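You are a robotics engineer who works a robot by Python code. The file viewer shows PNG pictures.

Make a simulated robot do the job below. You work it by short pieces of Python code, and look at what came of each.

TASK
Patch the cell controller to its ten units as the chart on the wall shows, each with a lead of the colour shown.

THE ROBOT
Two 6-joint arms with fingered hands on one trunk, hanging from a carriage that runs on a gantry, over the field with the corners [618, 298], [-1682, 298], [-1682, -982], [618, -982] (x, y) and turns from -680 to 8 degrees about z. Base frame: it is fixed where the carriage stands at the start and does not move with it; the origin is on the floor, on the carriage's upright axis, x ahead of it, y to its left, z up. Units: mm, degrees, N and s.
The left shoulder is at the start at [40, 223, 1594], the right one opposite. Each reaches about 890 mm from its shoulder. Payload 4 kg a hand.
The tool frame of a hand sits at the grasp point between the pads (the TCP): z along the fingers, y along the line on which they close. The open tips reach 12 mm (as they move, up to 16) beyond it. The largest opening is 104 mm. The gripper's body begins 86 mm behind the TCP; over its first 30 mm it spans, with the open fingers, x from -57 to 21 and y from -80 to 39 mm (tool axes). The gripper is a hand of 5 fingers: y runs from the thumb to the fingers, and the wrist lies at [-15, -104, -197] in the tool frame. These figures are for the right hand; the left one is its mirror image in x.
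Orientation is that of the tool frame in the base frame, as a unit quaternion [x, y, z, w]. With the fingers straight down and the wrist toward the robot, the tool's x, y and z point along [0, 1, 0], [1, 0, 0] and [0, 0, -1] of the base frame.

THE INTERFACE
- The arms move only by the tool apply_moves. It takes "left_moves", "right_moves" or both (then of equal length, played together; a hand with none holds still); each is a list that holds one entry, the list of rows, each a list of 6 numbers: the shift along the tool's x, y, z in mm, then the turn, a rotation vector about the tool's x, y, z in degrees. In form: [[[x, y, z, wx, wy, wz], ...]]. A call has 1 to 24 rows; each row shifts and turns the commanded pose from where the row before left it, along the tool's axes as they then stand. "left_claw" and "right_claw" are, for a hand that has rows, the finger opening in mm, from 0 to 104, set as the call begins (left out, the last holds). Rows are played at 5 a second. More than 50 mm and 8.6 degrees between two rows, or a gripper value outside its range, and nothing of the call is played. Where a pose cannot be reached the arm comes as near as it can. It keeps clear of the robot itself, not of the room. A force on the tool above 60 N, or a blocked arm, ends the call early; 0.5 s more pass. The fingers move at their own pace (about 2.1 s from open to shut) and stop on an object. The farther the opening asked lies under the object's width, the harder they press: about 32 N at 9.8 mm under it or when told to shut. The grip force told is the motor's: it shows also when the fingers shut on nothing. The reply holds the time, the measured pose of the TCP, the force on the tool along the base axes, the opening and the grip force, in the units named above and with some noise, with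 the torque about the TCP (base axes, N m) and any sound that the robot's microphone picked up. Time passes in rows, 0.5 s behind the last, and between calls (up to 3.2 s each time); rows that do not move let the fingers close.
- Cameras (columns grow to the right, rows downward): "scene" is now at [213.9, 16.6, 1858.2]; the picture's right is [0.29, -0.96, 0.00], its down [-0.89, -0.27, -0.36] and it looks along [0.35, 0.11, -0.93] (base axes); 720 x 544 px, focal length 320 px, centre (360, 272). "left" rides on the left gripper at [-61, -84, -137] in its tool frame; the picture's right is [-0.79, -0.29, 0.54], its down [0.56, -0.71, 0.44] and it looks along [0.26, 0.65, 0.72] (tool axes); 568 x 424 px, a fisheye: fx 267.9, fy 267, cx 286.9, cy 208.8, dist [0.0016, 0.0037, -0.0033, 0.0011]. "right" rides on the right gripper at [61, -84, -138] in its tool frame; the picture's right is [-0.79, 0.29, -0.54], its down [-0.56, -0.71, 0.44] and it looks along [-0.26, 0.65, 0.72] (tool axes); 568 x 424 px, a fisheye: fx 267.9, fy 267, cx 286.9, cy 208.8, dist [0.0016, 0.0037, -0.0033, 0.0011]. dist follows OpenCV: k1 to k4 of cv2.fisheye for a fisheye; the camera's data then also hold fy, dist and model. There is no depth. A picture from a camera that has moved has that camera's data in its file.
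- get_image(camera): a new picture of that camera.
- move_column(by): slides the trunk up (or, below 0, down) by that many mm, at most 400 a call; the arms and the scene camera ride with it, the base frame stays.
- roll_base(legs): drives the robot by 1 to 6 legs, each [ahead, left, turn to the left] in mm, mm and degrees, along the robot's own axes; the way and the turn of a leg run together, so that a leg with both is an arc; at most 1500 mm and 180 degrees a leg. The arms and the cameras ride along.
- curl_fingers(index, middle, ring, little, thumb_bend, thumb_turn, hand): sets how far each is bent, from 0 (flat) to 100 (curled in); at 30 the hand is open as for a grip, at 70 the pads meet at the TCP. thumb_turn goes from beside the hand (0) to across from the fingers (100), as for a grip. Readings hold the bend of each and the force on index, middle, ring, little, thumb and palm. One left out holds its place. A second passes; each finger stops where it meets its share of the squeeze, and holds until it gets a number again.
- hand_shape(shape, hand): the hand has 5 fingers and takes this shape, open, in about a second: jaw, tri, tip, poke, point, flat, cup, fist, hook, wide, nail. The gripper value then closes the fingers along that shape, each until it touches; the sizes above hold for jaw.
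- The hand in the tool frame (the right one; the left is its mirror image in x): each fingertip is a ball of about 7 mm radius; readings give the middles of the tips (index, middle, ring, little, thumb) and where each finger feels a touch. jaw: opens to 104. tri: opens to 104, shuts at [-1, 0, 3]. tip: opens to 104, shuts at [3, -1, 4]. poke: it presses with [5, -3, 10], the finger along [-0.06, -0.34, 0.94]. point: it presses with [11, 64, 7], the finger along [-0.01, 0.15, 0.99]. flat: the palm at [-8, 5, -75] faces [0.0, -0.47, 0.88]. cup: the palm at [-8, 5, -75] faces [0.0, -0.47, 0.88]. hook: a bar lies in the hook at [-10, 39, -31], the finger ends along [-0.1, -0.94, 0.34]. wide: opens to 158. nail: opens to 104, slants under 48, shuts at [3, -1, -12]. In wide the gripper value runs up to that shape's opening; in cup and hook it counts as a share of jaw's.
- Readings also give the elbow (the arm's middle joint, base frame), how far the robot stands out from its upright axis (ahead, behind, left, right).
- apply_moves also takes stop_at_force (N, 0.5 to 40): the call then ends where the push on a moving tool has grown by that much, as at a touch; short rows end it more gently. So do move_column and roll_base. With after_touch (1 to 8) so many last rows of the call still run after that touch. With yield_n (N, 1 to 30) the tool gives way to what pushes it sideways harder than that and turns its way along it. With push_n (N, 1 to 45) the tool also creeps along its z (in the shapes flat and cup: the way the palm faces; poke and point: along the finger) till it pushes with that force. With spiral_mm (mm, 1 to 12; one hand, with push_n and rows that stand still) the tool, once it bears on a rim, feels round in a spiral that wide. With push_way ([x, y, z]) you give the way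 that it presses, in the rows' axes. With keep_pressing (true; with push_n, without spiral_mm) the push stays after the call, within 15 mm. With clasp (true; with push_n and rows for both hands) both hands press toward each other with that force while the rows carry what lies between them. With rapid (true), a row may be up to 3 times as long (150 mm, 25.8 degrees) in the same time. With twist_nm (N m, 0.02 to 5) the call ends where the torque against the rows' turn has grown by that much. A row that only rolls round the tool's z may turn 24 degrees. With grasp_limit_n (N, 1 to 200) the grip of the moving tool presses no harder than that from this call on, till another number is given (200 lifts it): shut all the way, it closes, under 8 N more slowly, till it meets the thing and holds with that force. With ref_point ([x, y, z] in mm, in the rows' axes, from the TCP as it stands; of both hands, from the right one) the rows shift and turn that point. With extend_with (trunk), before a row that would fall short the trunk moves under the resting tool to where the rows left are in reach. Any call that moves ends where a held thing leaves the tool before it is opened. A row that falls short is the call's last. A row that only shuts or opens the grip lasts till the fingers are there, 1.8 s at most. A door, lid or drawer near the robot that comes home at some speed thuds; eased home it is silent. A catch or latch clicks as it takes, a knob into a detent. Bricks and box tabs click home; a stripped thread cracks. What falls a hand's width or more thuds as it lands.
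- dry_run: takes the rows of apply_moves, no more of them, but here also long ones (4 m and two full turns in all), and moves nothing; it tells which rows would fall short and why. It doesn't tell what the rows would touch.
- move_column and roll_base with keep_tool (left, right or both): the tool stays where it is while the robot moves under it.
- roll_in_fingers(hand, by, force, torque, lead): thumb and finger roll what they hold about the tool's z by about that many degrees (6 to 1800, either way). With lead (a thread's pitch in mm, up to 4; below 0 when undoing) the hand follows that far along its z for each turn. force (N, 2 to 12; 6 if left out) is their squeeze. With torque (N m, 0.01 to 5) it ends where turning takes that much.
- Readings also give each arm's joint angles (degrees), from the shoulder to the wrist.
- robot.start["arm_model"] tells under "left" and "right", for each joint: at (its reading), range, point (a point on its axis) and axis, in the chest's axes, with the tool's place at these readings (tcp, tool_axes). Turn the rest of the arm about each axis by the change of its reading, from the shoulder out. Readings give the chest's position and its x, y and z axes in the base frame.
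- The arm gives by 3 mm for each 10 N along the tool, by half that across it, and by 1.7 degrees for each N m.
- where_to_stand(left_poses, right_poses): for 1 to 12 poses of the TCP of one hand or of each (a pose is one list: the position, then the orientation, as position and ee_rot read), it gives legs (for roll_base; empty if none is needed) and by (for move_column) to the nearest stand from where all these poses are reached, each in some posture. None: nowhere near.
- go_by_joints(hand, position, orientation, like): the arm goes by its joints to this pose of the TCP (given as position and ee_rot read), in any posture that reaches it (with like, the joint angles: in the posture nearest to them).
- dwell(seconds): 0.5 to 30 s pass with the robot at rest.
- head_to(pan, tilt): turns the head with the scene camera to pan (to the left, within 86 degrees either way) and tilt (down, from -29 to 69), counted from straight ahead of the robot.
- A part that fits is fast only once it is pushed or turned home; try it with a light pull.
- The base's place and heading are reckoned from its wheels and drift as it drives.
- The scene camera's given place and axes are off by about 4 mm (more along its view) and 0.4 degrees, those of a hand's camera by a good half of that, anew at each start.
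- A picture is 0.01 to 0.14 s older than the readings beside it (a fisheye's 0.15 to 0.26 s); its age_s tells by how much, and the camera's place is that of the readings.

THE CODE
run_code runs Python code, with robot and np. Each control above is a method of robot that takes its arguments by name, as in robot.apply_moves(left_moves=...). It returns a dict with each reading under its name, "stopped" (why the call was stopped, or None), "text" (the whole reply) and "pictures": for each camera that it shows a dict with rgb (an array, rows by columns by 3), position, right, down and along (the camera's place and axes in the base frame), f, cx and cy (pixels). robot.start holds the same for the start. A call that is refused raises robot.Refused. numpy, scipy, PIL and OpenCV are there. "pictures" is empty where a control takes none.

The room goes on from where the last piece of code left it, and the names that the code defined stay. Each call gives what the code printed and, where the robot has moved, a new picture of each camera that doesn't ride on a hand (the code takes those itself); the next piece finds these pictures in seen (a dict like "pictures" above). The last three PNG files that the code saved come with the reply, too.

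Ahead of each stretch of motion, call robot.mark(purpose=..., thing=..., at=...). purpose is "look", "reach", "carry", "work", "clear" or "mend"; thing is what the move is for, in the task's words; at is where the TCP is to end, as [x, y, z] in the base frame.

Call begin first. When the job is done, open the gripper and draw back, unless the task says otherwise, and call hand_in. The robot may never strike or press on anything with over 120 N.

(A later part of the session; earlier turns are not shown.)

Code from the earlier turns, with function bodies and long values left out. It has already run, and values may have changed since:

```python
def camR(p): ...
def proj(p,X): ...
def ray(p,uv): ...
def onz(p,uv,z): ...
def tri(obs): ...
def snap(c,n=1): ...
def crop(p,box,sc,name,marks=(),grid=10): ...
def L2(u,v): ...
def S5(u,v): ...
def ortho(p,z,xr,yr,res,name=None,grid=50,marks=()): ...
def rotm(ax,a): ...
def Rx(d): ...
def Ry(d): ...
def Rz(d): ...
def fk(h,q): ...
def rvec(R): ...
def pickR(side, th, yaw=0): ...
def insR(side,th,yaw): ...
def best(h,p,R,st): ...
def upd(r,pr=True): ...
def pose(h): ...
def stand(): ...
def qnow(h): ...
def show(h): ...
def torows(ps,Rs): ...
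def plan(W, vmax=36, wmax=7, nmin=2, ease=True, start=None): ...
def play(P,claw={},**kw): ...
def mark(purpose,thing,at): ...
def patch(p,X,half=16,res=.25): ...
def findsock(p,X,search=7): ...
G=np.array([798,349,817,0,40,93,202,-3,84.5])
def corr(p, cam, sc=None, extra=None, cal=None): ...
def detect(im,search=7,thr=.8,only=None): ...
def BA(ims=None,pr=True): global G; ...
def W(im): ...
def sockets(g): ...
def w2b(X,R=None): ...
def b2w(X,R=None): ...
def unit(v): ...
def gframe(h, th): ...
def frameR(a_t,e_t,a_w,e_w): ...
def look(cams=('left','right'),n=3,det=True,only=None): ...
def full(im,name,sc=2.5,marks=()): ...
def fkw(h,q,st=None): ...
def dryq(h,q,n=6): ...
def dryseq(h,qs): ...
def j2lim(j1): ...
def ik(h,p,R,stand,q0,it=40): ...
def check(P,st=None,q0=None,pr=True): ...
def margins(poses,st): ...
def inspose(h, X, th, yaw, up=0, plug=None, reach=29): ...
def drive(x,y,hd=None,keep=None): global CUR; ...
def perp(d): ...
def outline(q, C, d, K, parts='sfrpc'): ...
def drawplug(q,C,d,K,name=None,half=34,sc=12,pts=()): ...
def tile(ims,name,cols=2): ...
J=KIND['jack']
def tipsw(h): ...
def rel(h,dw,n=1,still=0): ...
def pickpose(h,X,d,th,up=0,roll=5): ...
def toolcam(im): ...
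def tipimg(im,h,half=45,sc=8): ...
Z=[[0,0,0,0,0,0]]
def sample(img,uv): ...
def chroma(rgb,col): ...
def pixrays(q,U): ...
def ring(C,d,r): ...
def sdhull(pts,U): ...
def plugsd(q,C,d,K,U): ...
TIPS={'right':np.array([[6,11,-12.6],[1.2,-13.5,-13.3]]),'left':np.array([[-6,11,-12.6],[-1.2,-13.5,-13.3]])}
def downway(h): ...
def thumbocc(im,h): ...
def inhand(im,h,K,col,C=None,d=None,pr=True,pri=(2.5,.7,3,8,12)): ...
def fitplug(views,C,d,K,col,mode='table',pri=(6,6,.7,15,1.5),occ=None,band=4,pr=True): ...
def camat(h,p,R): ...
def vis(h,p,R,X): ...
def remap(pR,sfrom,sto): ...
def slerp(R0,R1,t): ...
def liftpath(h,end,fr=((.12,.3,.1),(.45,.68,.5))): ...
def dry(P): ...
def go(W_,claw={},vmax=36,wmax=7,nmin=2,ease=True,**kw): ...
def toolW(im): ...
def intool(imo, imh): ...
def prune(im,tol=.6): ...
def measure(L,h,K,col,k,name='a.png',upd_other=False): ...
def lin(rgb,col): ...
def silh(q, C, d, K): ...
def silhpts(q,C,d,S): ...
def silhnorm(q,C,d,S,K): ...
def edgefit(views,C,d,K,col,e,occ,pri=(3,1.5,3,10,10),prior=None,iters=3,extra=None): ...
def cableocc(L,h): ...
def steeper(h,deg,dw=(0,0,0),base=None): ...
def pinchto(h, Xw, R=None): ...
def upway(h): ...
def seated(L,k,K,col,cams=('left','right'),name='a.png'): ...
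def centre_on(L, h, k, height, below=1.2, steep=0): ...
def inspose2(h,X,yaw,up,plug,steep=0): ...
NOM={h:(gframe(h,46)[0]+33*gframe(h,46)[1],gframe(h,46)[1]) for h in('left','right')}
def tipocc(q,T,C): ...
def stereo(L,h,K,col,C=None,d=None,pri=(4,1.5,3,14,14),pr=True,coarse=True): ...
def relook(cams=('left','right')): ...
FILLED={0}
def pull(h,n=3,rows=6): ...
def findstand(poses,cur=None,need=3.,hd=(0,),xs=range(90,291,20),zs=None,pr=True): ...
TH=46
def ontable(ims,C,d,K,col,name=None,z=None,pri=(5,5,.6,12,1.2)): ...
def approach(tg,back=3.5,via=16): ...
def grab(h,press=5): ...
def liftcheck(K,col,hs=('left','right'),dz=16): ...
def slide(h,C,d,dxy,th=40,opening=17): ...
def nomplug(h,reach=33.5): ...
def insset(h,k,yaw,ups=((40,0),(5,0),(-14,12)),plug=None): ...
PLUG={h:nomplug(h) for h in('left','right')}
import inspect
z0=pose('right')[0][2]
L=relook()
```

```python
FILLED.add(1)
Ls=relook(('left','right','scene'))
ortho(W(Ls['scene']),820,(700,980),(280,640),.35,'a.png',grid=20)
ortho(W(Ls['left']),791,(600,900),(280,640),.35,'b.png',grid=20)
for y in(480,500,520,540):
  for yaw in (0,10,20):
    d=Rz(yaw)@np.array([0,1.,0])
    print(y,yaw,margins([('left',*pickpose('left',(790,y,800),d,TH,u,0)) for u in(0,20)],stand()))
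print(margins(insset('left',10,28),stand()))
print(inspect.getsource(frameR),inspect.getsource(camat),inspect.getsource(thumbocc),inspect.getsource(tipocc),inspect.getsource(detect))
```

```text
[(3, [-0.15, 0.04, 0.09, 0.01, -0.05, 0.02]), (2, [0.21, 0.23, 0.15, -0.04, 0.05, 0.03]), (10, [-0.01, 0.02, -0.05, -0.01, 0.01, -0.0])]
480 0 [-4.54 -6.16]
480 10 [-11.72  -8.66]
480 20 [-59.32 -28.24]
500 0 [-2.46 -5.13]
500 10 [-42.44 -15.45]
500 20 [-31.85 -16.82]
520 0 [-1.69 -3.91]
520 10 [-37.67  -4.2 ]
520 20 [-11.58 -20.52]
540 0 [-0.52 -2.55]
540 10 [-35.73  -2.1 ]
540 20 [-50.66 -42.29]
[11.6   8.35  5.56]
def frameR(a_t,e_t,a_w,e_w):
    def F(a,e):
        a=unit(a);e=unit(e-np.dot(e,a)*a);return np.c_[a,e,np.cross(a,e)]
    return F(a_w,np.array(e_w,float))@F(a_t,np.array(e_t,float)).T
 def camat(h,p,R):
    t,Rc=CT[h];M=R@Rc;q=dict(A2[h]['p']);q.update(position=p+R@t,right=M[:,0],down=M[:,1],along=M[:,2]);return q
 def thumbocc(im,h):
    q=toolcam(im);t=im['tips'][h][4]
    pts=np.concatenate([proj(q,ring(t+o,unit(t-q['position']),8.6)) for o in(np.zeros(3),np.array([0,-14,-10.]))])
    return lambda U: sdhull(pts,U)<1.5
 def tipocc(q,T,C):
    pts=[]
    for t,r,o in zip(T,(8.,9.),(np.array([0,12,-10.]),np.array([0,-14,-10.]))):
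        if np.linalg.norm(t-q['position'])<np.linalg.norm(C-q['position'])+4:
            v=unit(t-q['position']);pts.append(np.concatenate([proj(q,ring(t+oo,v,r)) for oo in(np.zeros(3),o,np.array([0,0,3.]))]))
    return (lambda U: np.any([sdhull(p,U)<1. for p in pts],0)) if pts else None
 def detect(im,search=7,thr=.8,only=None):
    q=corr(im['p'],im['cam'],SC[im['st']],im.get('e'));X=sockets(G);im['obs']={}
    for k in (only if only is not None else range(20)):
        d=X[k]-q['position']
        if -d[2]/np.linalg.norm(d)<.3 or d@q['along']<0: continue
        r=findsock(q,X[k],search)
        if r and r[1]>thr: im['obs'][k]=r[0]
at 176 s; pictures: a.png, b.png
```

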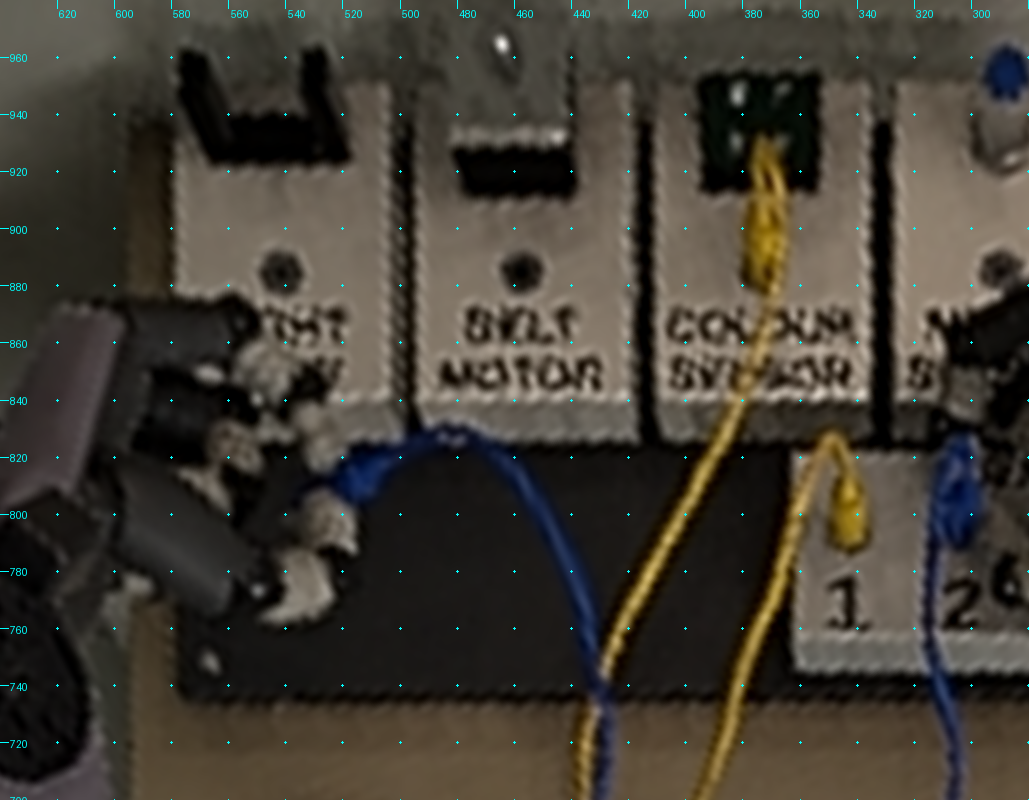

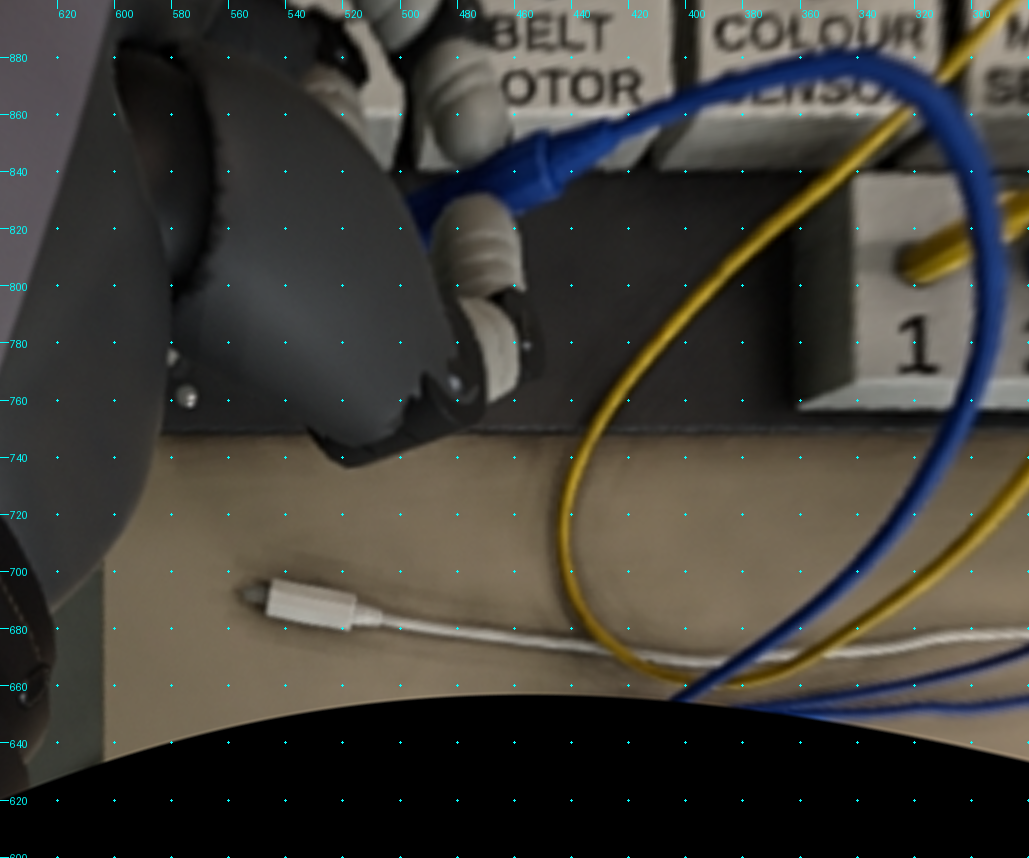

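```python
def rotpose(h,Xw,yaw,rot):
    # pinch centre at the world point Xw, hand steeper than the nominal insertion pose by rot
    p,R=inspose2(h,Xw,yaw,0,NOM[h],rot);c=TIPS[h].mean(0)
    return w2b(Xw)-R@c,R
for yaw in(0,10,20):
  for rot in(25,35,45):
    print(yaw,rot,margins([('left',*rotpose('left',(862,593,z),yaw,rot)) for z in(808,840)],stand()))
T=np.array([886,541,840.]);T2=np.array([862,593,830.])
res=[]
for x in(790,820,850,880):
 for y in(320,350,380,410):
  for z in(940,):
   for yaw in(-10,5,20,35):
    for rot in(-20,0,12):
     p,R=rotpose('right',(x,y,z),yaw,rot);m=margins([('right',p,R)],stand())[0]
     if m>1:
        v=vis('right',p,R,T);v2=vis('right',p,R,T2)
        if v[0]>25 and v2[0]>15: res.append((v[2],x,y,z,yaw,rot,m,v[0],v2[0],v[1]))
for r_ in sorted(res,key=lambda r:r[0])[:12]:print(r_)
print(vis('right',*pose('right'),T))
```

```text
0 25 [-4.15  5.08]
0 35 [0.3  5.98]
0 45 [0.42 5.7 ]
10 25 [1.43 6.66]
10 35 [1.01 6.1 ]
10 45 [-1.06  4.68]
20 25 [2.51 7.09]
20 35 [0.37 5.53]
20 45 [-4.32  3.08]
(np.float64(299.82271027065605), 880, 410, 940, 35, -20, np.float64(2.488103019792188), 77.4559607185889, 117.82347077968355, array([188.4 , 213.14]))
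(np.float64(306.9367527054178), 880, 410, 940, 35, 12, np.float64(3.514054942678932), 62.18620133138138, 99.83173141565257, array([202.26, 222.53]))
(np.float64(310.4936525146308), 880, 410, 940, 20, 0, np.float64(4.063242758556678), 57.288396539088296, 93.05562972473872, array([204.87, 255.74]))
(np.float64(314.53710091799553), 850, 410, 940, 35, 12, np.float64(1.4751669977502395), 47.78412942594913, 85.19865379956977, array([222.06, 207.09]))
(np.float64(316.8320526710076), 880, 380, 940, 35, -20, np.float64(4.198739624078318), 96.09353334262046, 132.4337178305051, array([173.71, 197.1 ]))
(np.float64(317.0023285944723), 880, 380, 940, 20, 12, np.float64(1.5361845160403398), 101.99753520735827, np.float64(125.30852393911164), array([161.68, 231.46]))
(np.float64(321.3870528867472), 850, 410, 940, 35, 0, np.float64(6.757283858631785), 25.194951083267302, 58.652560053330696, array([242.3 , 217.19]))
(np.float64(325.0846254057835), 880, 380, 940, 35, 12, np.float64(6.179149877654342), 79.42797411759037, 113.23551239490553, array([187.61, 208.24]))
(np.float64(329.48526131098544), 880, 380, 940, 20, 0, np.float64(5.895634699292929), 75.55569970939246, 107.48852240416542, array([187.14, 247.08]))
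(np.float64(332.27011807830246), 850, 380, 940, 35, 12, np.float64(3.3594540885083806), 67.58449638215777, 100.5425429863161, array([206.82, 193.97]))
(np.float64(335.6656693875716), 880, 350, 940, 35, -20, np.float64(6.205080339371996), 113.57742139956473, np.float64(128.79968287486162), array([160.79, 182.58]))
(np.float64(335.8148086514223), 880, 350, 940, 20, 12, np.float64(3.6532268564067323), 119.23047318120094, np.float64(112.32511042230465), array([145.1 , 221.15]))
(np.float64(114.94101760331984), array([148.09, 114.94]), np.float64(351.9373003035641))
at 176 s; pictures: none, as the robot has not moved
```

```python
p,R=pose('right')
eR=rotpose('right',(850,345,940),22,8)
mark('clear','blue plug in controller port 2',eR[0])
r=upd(robot.apply_moves(right_moves=[Z*2+rel('right',(3,-15,12),3)],right_claw=22))
show('right')
p,R=pose('right')
eL=rotpose('left',(862,594,846),8,35)
pl,Rl=pose('left')
mark('mend','tilted blue plug in the left hand',eL[0])
WR=[(p+[8,-14,45],slerp(R,eR[1],.2)),(p+[28,-2,85],slerp(R,eR[1],.6)),eR]
WL=[(pl+(eL[0]-pl)*[.3,.35,.05],slerp(Rl,eL[1],.3)),(pl+(eL[0]-pl)*[.75,.8,.45],slerp(Rl,eL[1],.75)),eL]
r=go({'right':WR,'left':WL},claw={'left':0},vmax=24,wmax=5,grasp_limit_n=12)
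show('left');show('right')
L=relook(('left','right','scene'))
C,d,ims=stereo(L,'left',J,'b',PLUG['left'][0]-29*PLUG['left'][1],PLUG['left'][1]);tile(ims,'a.png')
tile([crop(L[c]['p'],(0,0,568,424),1.7,None,grid=50) for c in('left','right')],'b.png')
p,R=toolW(L['left']);print('plug world',p+R@C,R@d,tipsw('left'))
```

```text
t 179.4 stopped None right joints allow a turn about the tool's z of: [30.0, -50.0]
right p [797.1, 290.8, 839.0] F [-0.3, -0.3, 0.3] w 22.0 gf 0.0 ff [0.1, 0.0, 0.0, 0.0, 0.1, 0.0] q [ 21.6  -6.7  70.9  28.8 -60.8   4.5]
 chk right rows 11 err 0.0 margin 2.5 dq 4 minq6 63 [ 32.9  -13.44  67.59  18.75 -66.35  10.71]
 chk left rows 11 err 0.0 margin 6.8 dq 7 minq6 43 [ 38.09  -4.56  42.51  -6.56 -42.98  19.72]
t 182.1 stopped None left joints allow a turn about the tool's z of: [40.0, -40.0] | right joints allow a turn about the tool's z of: [20.0, -50.0]
left p [862.5, 595.2, 834.9] F [0.2, 0.0, -0.9] w 4.5 gf 5.3 ff [5.5, 0.0, 0.0, 0.0, 5.7, 0.1] q [ 37.9  -4.7  43.   -6.3 -43.2  19.7]
right p [851.0, 343.5, 926.4] F [-0.2, -0.5, 0.8] w 22.0 gf 0.1 ff [0.0, 0.0, 0.0, 0.0, 0.1, 0.0] q [ 33.  -12.7  67.3  19.7 -66.2  10.5]
[(1, [0.46, 0.76, -0.39, -0.08, 0.08, 0.07]), (3, [-0.29, 0.32, 0.16, -0.07, -0.04, -0.02]), (13, [0.01, 0.01, -0.04, 0.01, 0.01, 0.0])]
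left C [-1.33 -1.11 -5.16] d [0.91 0.36 0.19] along 2.8 below 4.8 eoff -0.1 tilt n -34.2 e 10.5 sd [0.57 0.92] rms 0.90 [31, 6]
plug world [861.03 592.59 840.42] [ 0.05  0.94 -0.34] [[871.56 593.62 846.44]
 [851.09 595.53 846.76]]
at 182 s; pictures: scene, a.png, b.png
```

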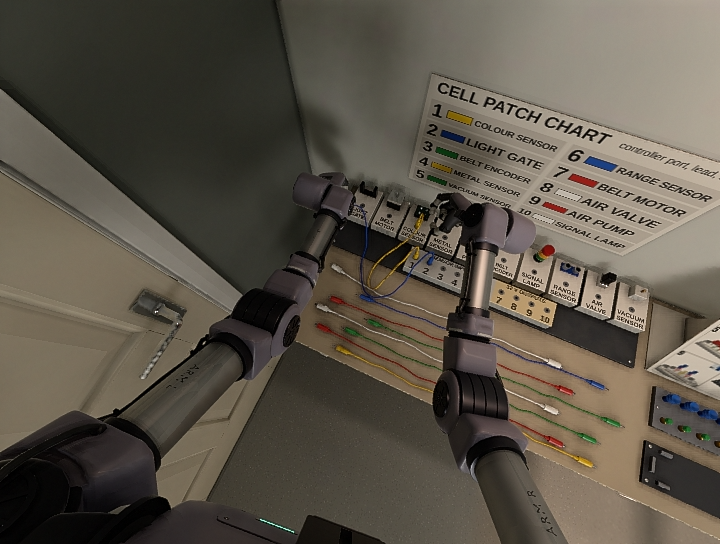

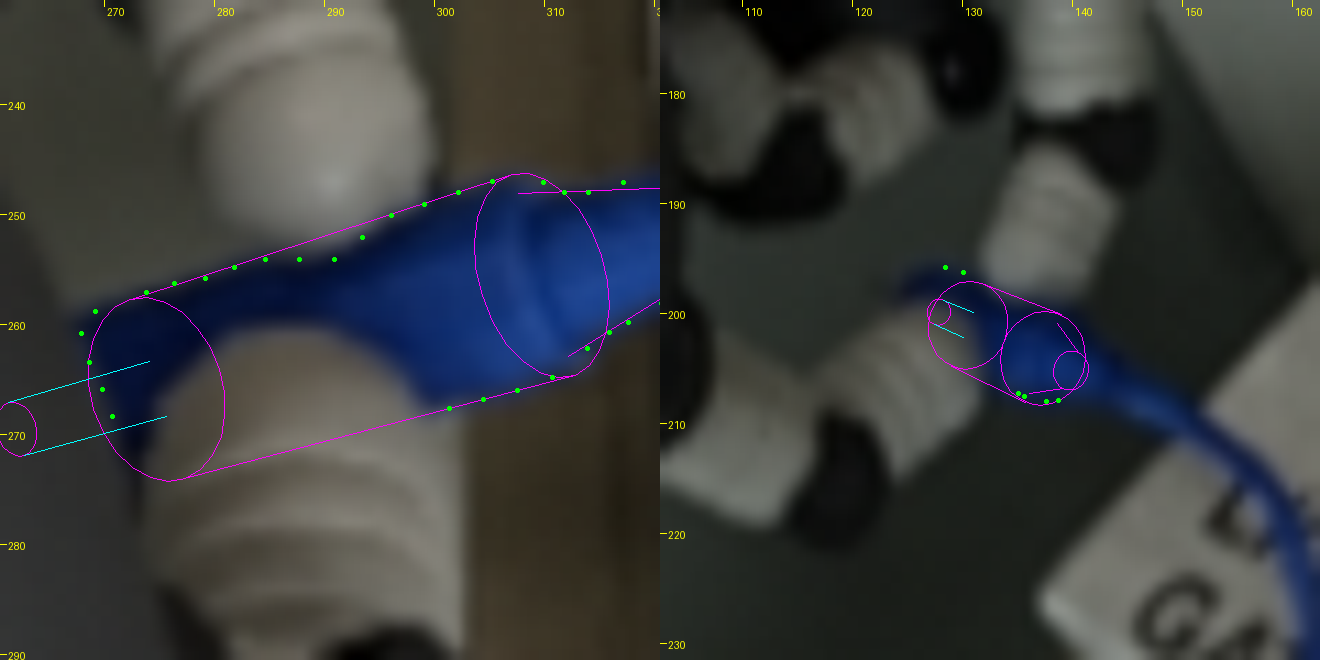

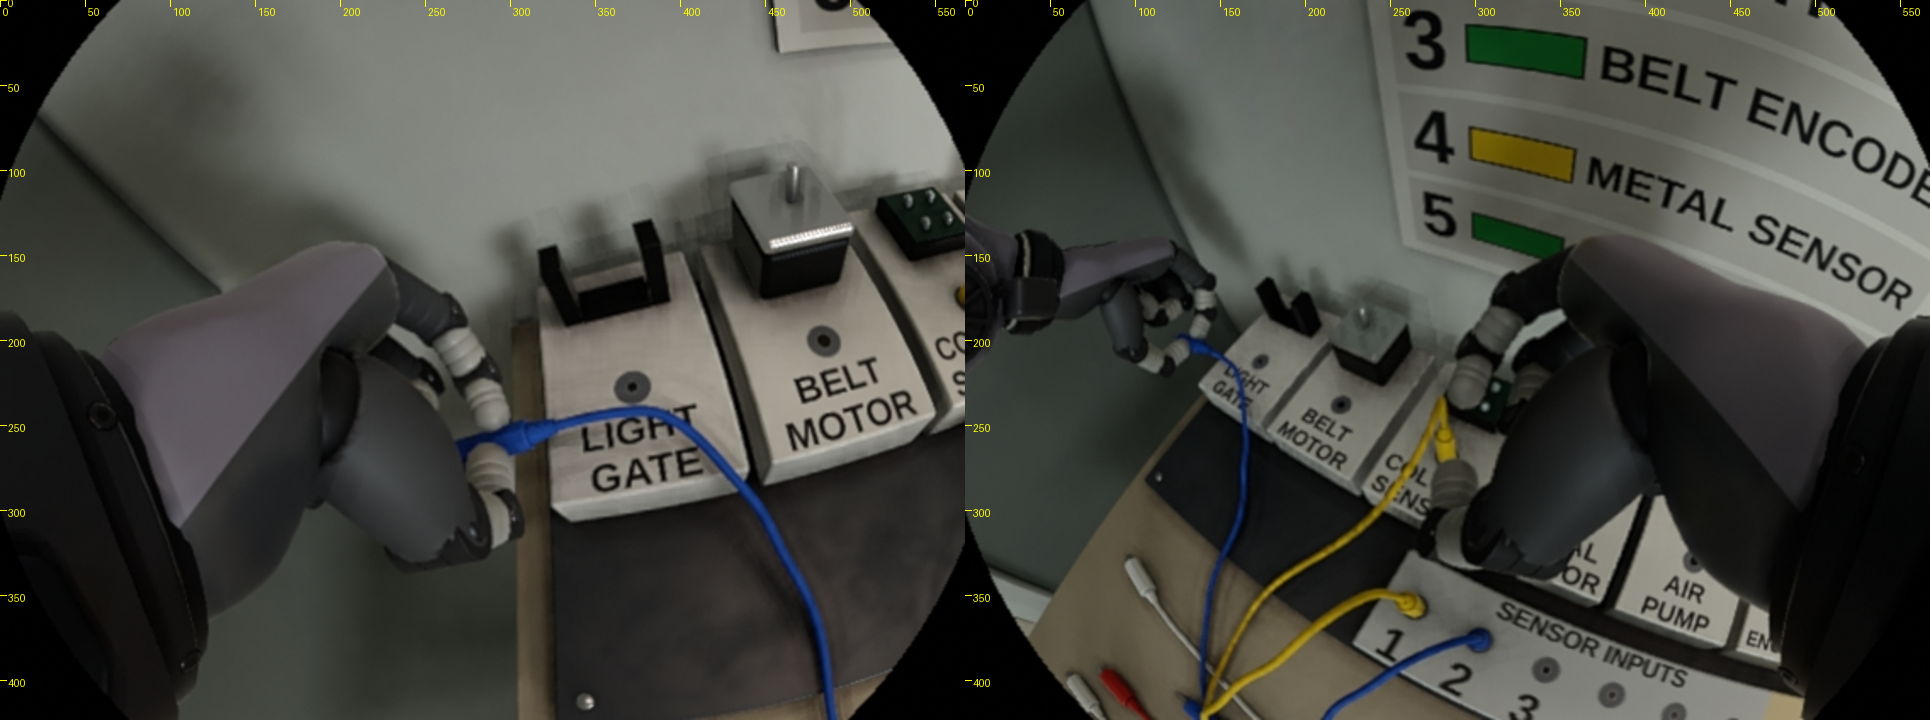

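```python
q=W(L['left'])
print([onz(q,uv,820) for uv in((317.5,175),(320.5,240),(324,297))])
z0=pose('left')[0][2]
r=upd(robot.apply_moves(left_moves=[rel('left',(0,0,-27),7,0)],stop_at_force=3))
show('left');print(z0-pose('left')[0][2])
L=relook()
C,d,ims=stereo(L,'left',J,'b',C,unit(d+NOM['left'][1]));tile(ims,'a.png')
p,R=toolW(L['left']);print('plug world',p+R@C,R@d,tipsw('left'))
tile([crop(L['left']['p'],(200,170,400,350),4.5,None,grid=50),crop(L['right']['p'],(80,150,200,258),7.5,None,grid=50)],'b.png')
```

```text
[array([943.63, 577.4 , 820.  ]), array([882.85, 578.76, 820.  ]), array([840.91, 578.4 , 820.  ])]
t 184.0 stopped None left joints allow a turn about the tool's z of: [30.0, -30.0]
left p [862.7, 594.9, 806.8] F [0.8, 0.3, 2.2] w 4.7 gf 11.3 ff [8.7, 0.0, 0.1, 0.1, 8.3, 0.0] q [ 41.1  -4.4  31.6  -7.5 -35.2  21.3]
28.100000000000023
[(1, [0.08, -0.5, -0.16, 0.05, 0.02, -0.04]), (3, [-0.24, -0.04, 0.37, 0.02, -0.02, 0.02])]
left C [ -2.27  -3.23 -10.25] d [0.84 0.31 0.44] along 1.1 below 1.5 eoff -1.8 tilt n -19.6 e 8.8 sd [0.48 0.54] rms 0.74 [29, 6]
plug world [860.39 593.23 818.11] [ 0.04  0.82 -0.57] [[871.94 593.11 820.13]
 [851.42 595.11 818.69]]
at 184 s; pictures: scene, a.png, b.png
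```

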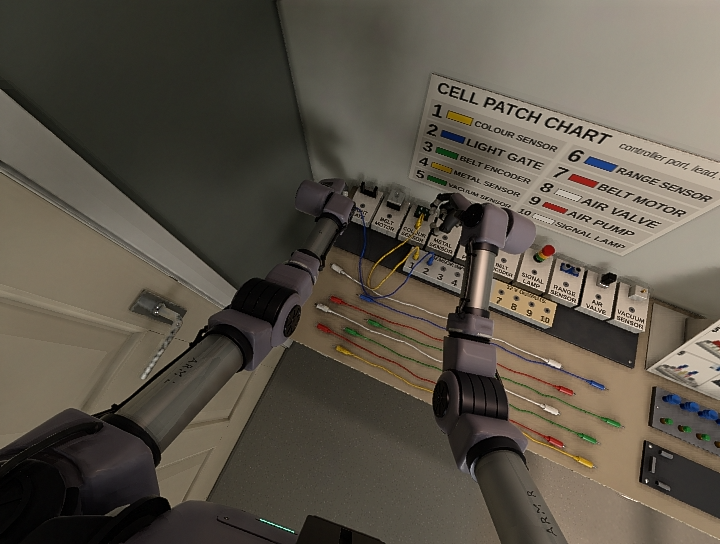

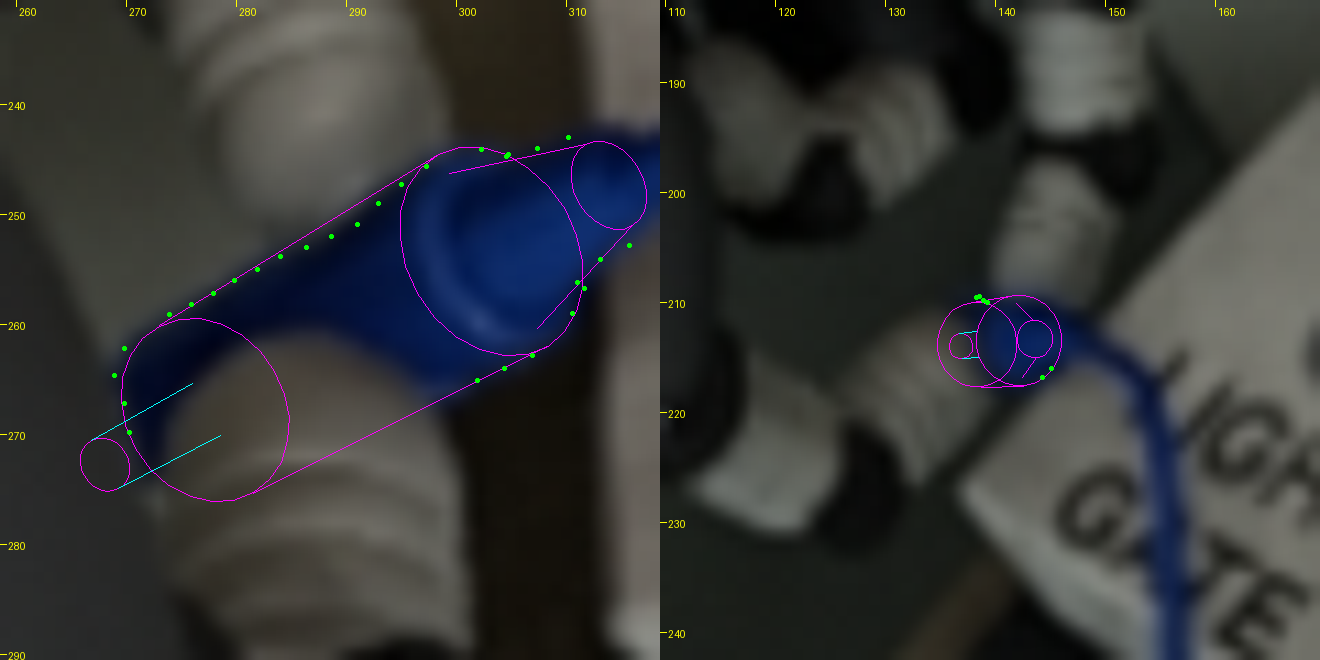

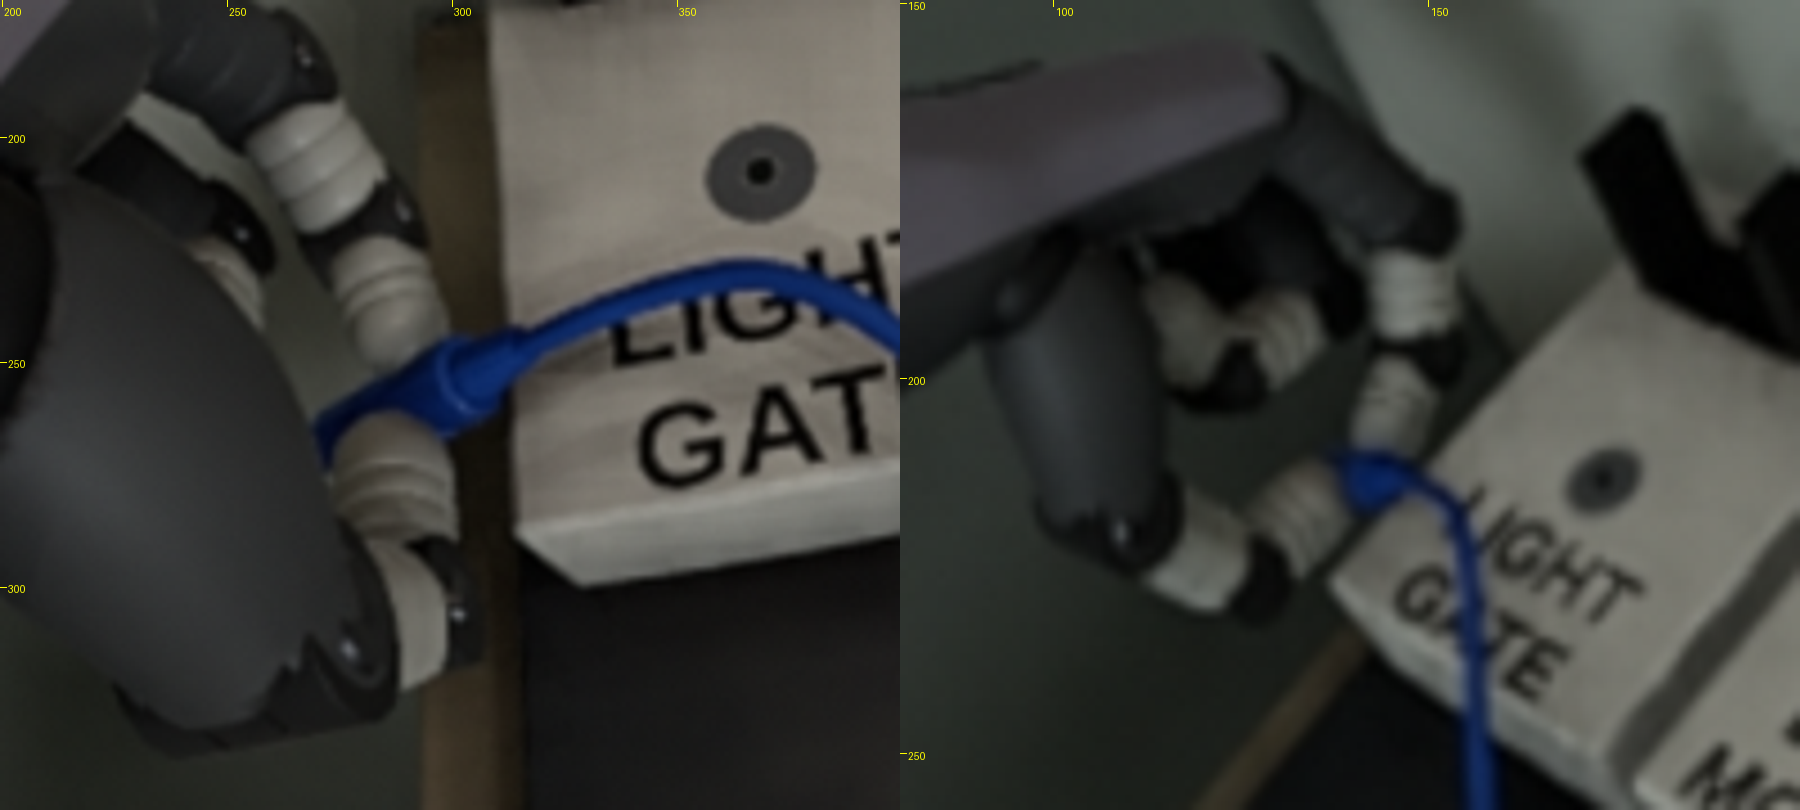

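```python
r=upd(robot.apply_moves(left_moves=[rel('left',(0,-2.5,-8),4,0)],stop_at_force=5))
show('left')
L=relook()
C,d,ims=stereo(L,'left',J,'b',C,unit(d+2*NOM['left'][1]));tile(ims,'a.png')
p,R=toolW(L['left']);print('plug world',p+R@C,R@d,tipsw('left'))
tile([crop(L['left']['p'],(200,170,400,350),4.5,None,grid=50),crop(L['right']['p'],(80,150,200,258),7.5,None,grid=50)],'b.png')
```

```text
t 185.4 stopped None left joints allow a turn about the tool's z of: [20.0, -20.0]
left p [862.7, 593.9, 799.0] F [0.1, 2.9, 3.4] w 4.0 gf 12.1 ff [14.8, 0.1, 0.0, 0.0, 14.8, 0.0] q [ 42.6  -4.5  27.   -8.2 -32.2  22.3]
[(1, [0.04, 0.5, 0.06, -0.04, -0.0, 0.04]), (3, [-0.16, 0.23, 0.83, -0.02, 0.03, 0.02])]
left C [  0.38  -4.61 -11.62] d [0.82 0.14 0.56] along 2.9 below -0.5 eoff -3.7 tilt n -12.2 e -0.1 sd [0.99 0.56] rms 0.65 [16, 6]
plug world [857.96 594.61 811.31] [-0.11  0.73 -0.68] [[871.97 592.17 812.28]
 [851.76 594.5  811.57]]
at 185 s; pictures: scene, a.png, b.png
```

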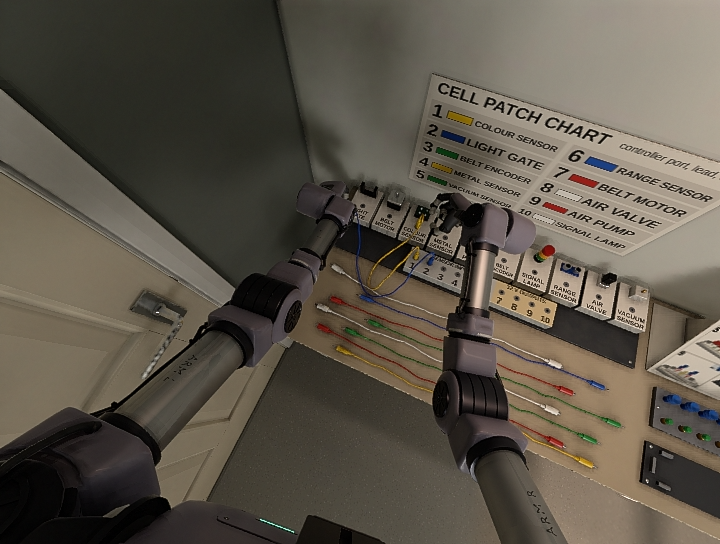

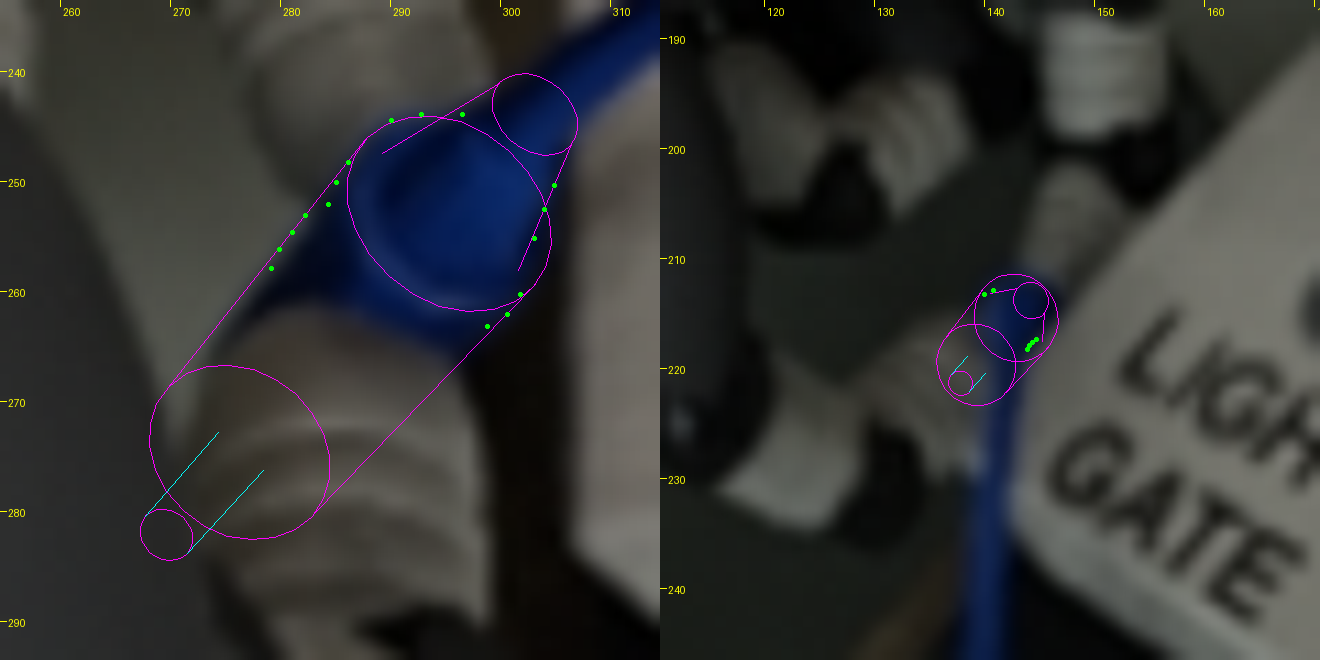

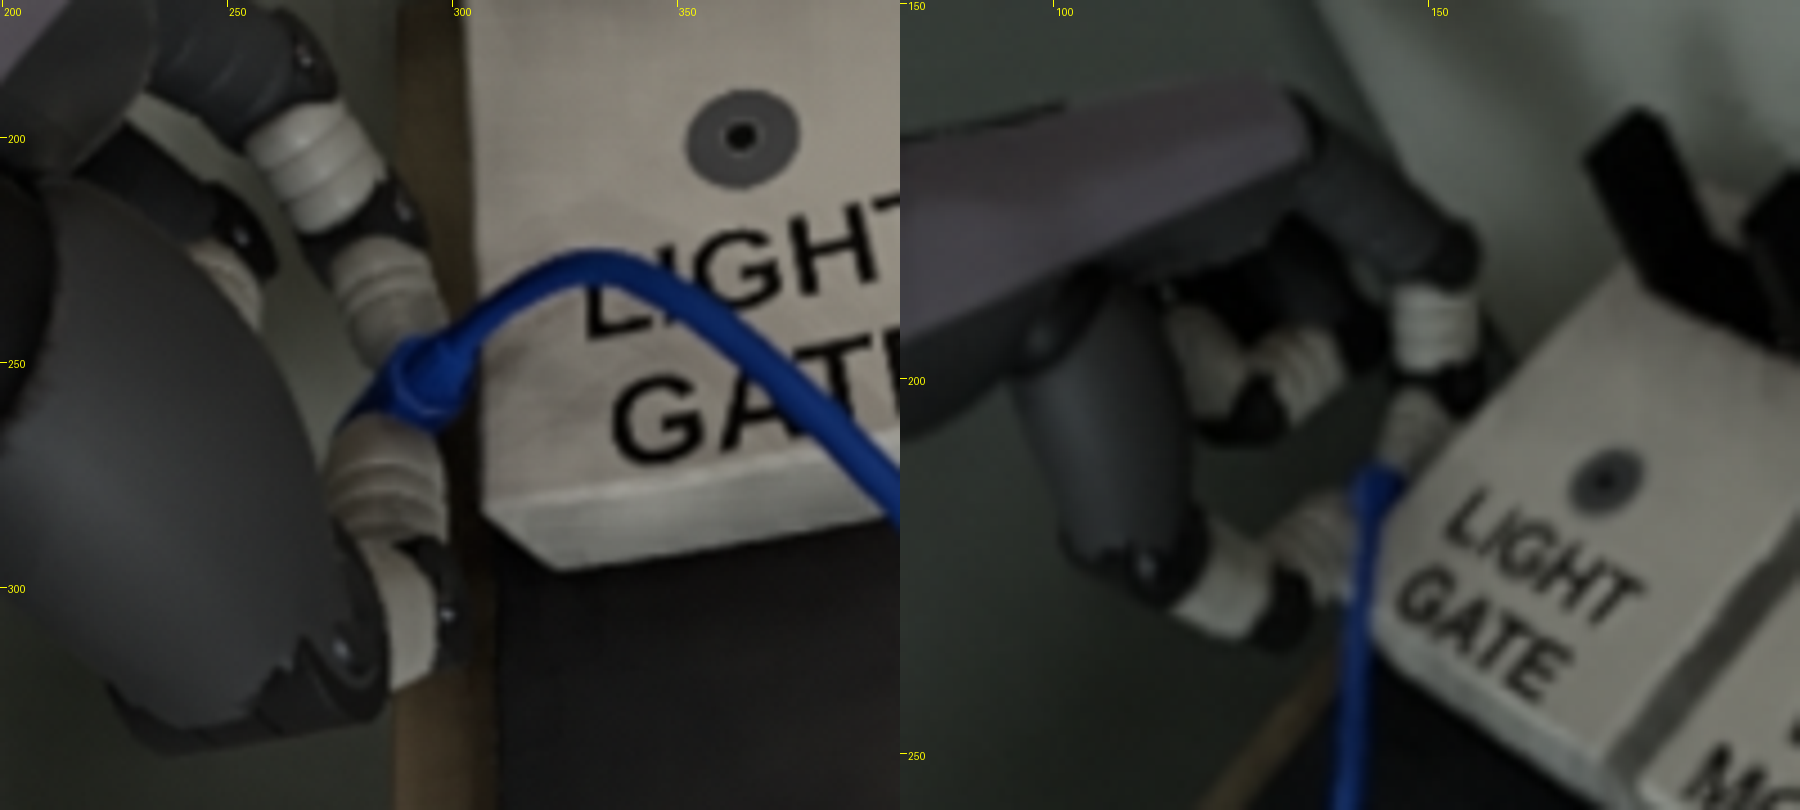

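```python
r=upd(robot.apply_moves(left_moves=[rel('left',(0,-0.5,-3),2,0)],stop_at_force=4))
show('left')
L=relook()
C,d,ims=stereo(L,'left',J,'b',C,unit(d+2*NOM['left'][1]));tile(ims,'a.png')
p,R=toolW(L['left']);print('plug world',p+R@C,R@d,tipsw('left'))
tile([crop(L['left']['p'],(200,170,400,350),4.5,None,grid=50),crop(L['right']['p'],(80,150,200,258),7.5,None,grid=50)],'b.png')
```

```text
t 186.2 stopped None left joints allow a turn about the tool's z of: [20.0, -20.0]
left p [862.3, 595.3, 796.1] F [-0.3, 4.8, 2.8] w 4.3 gf 12.0 ff [13.0, 0.0, 0.0, 0.0, 13.3, 0.1] q [ 43.2  -4.5  25.1  -8.5 -30.9  22.7]
[(1, [-0.05, -0.11, 0.02, 0.01, -0.01, -0.01]), (3, [-0.13, 0.26, 0.75, -0.04, 0.02, -0.02])]
left C [ -0.65  -4.57 -11.53] d [0.7  0.19 0.69] along 1.8 below -0.2 eoff -3.6 tilt n -2.2 e 4.1 sd [3.6  2.41] rms 1.00 [15, 1]
plug world [857.78 593.08 806.94] [-0.01  0.61 -0.79] [[871.61 593.57 809.37]
 [851.4  595.9  808.65]]
at 186 s; pictures: scene, a.png, b.png
```

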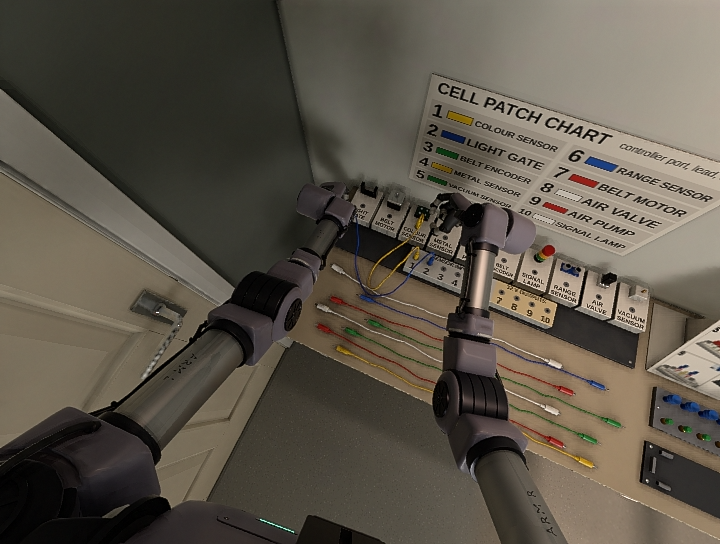

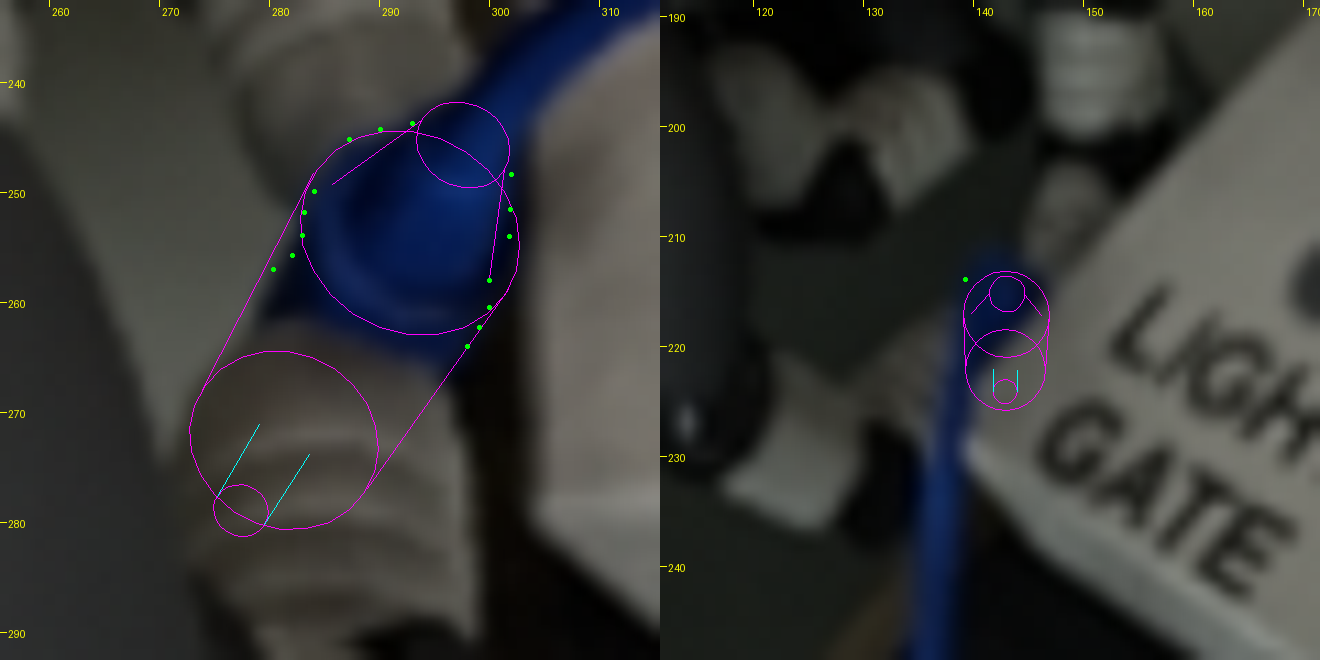

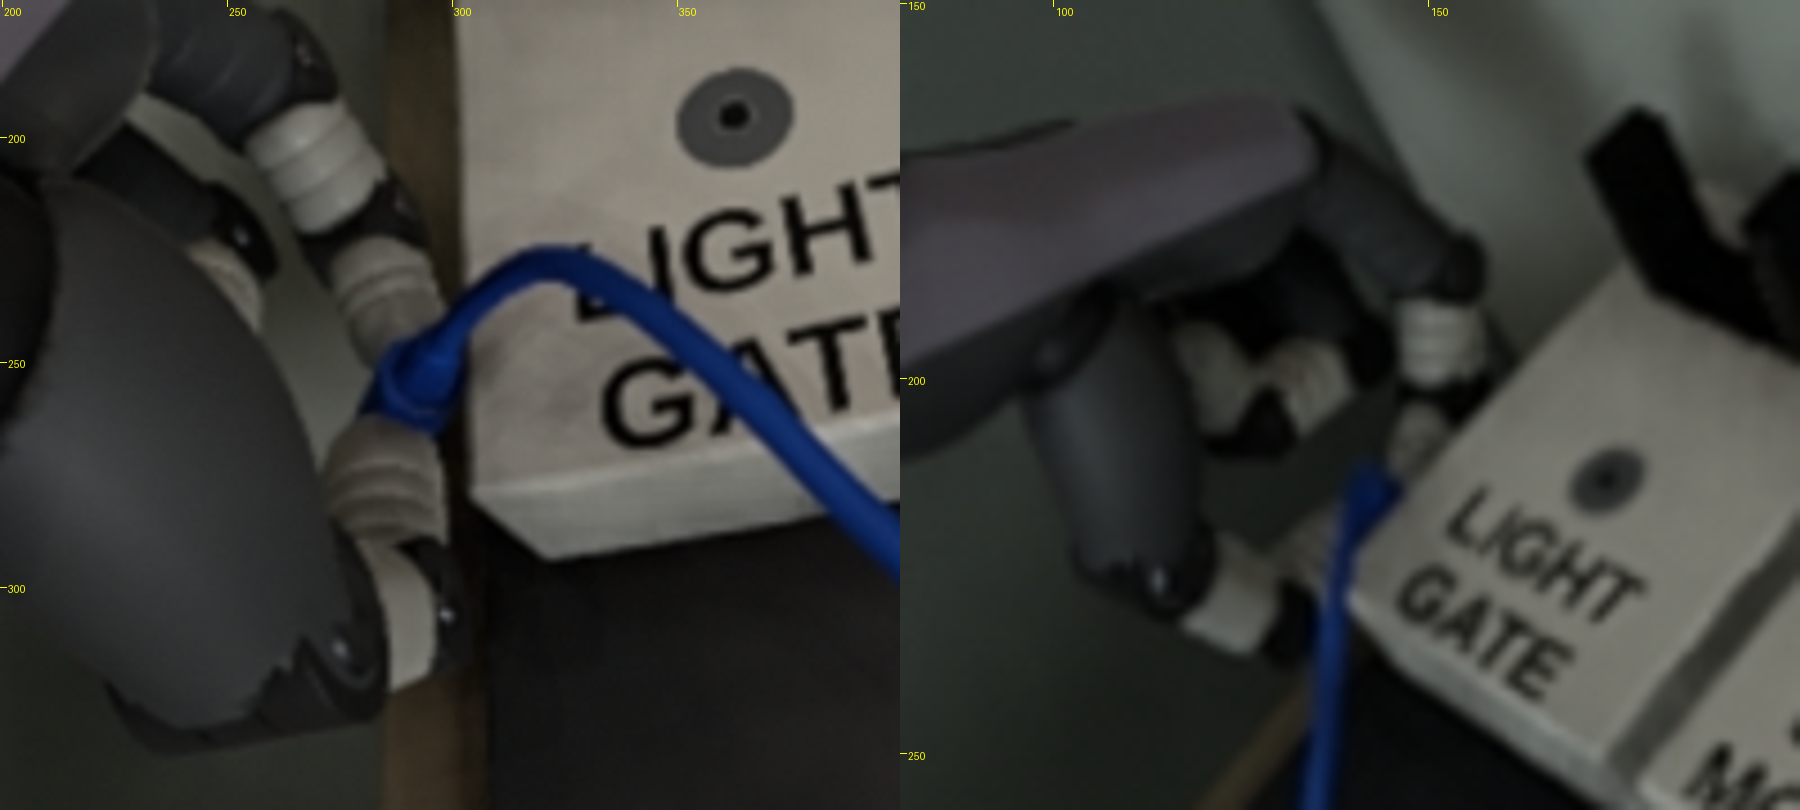

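```python
dn=unit([.72,.14,.68]);PLUG['left']=(np.array([-1,-3,-11.])+29*dn,dn)
X=sockets(G)
e=inspose2('left',X[10],27,10,PLUG['left'])
mark('carry','blue lead plug to the light gate',e[0])
p,R=pose('left')
e2=inspose2('left',X[10]+[-6,14,0],24,22,PLUG['left'],8)
r=go({'left':[(p+[0,4,12],R),(p+[2,0,52],slerp(R,e[1],.2)),e2,e]},vmax=16,wmax=4.5)
show('left')
L=relook()
off,dw=measure(L,'left',J,'b',10,'a.png')
tile([crop(L['left']['p'],(200,170,400,350),4.5,None,grid=50),crop(L['right']['p'],(100,150,220,258),7.5,None,grid=50)],'b.png')
```

```text
chk left rows 13 err 0.0 margin 2.4 dq 8 minq6 34 [ 35.12  -3.55  45.99  21.73 -33.81  35.57]
t 189.3 stopped None left joints allow a turn about the tool's z of: [20.0, -50.0]
left p [889.8, 532.1, 851.0] F [-0.2, -0.1, 0.0] w 5.5 gf 5.3 ff [5.2, 0.1, 0.0, 0.0, 5.3, 0.1] q [ 34.9  -3.9  46.6  21.1 -34.1  35.9]
[(3, [-0.72, 0.28, -0.12, -0.06, -0.05, 0.06]), (3, [-0.32, 0.11, 0.35, -0.01, -0.01, 0.04])]
left C [-2.64 -2.24 -7.58] d [0.78 0.19 0.6 ] along 4.6 below 2.6 eoff -0.7 tilt n -9.1 e 3.2 sd [0.46 0.38] rms 0.73 [24, 15]
tip-socket [ 0.34 -4.12  9.05] lean deg [-0.76  6.38] | tool cam-vs-read [-0.8  -1.04 -0.17]
at 189 s; pictures: scene, a.png, b.png
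```

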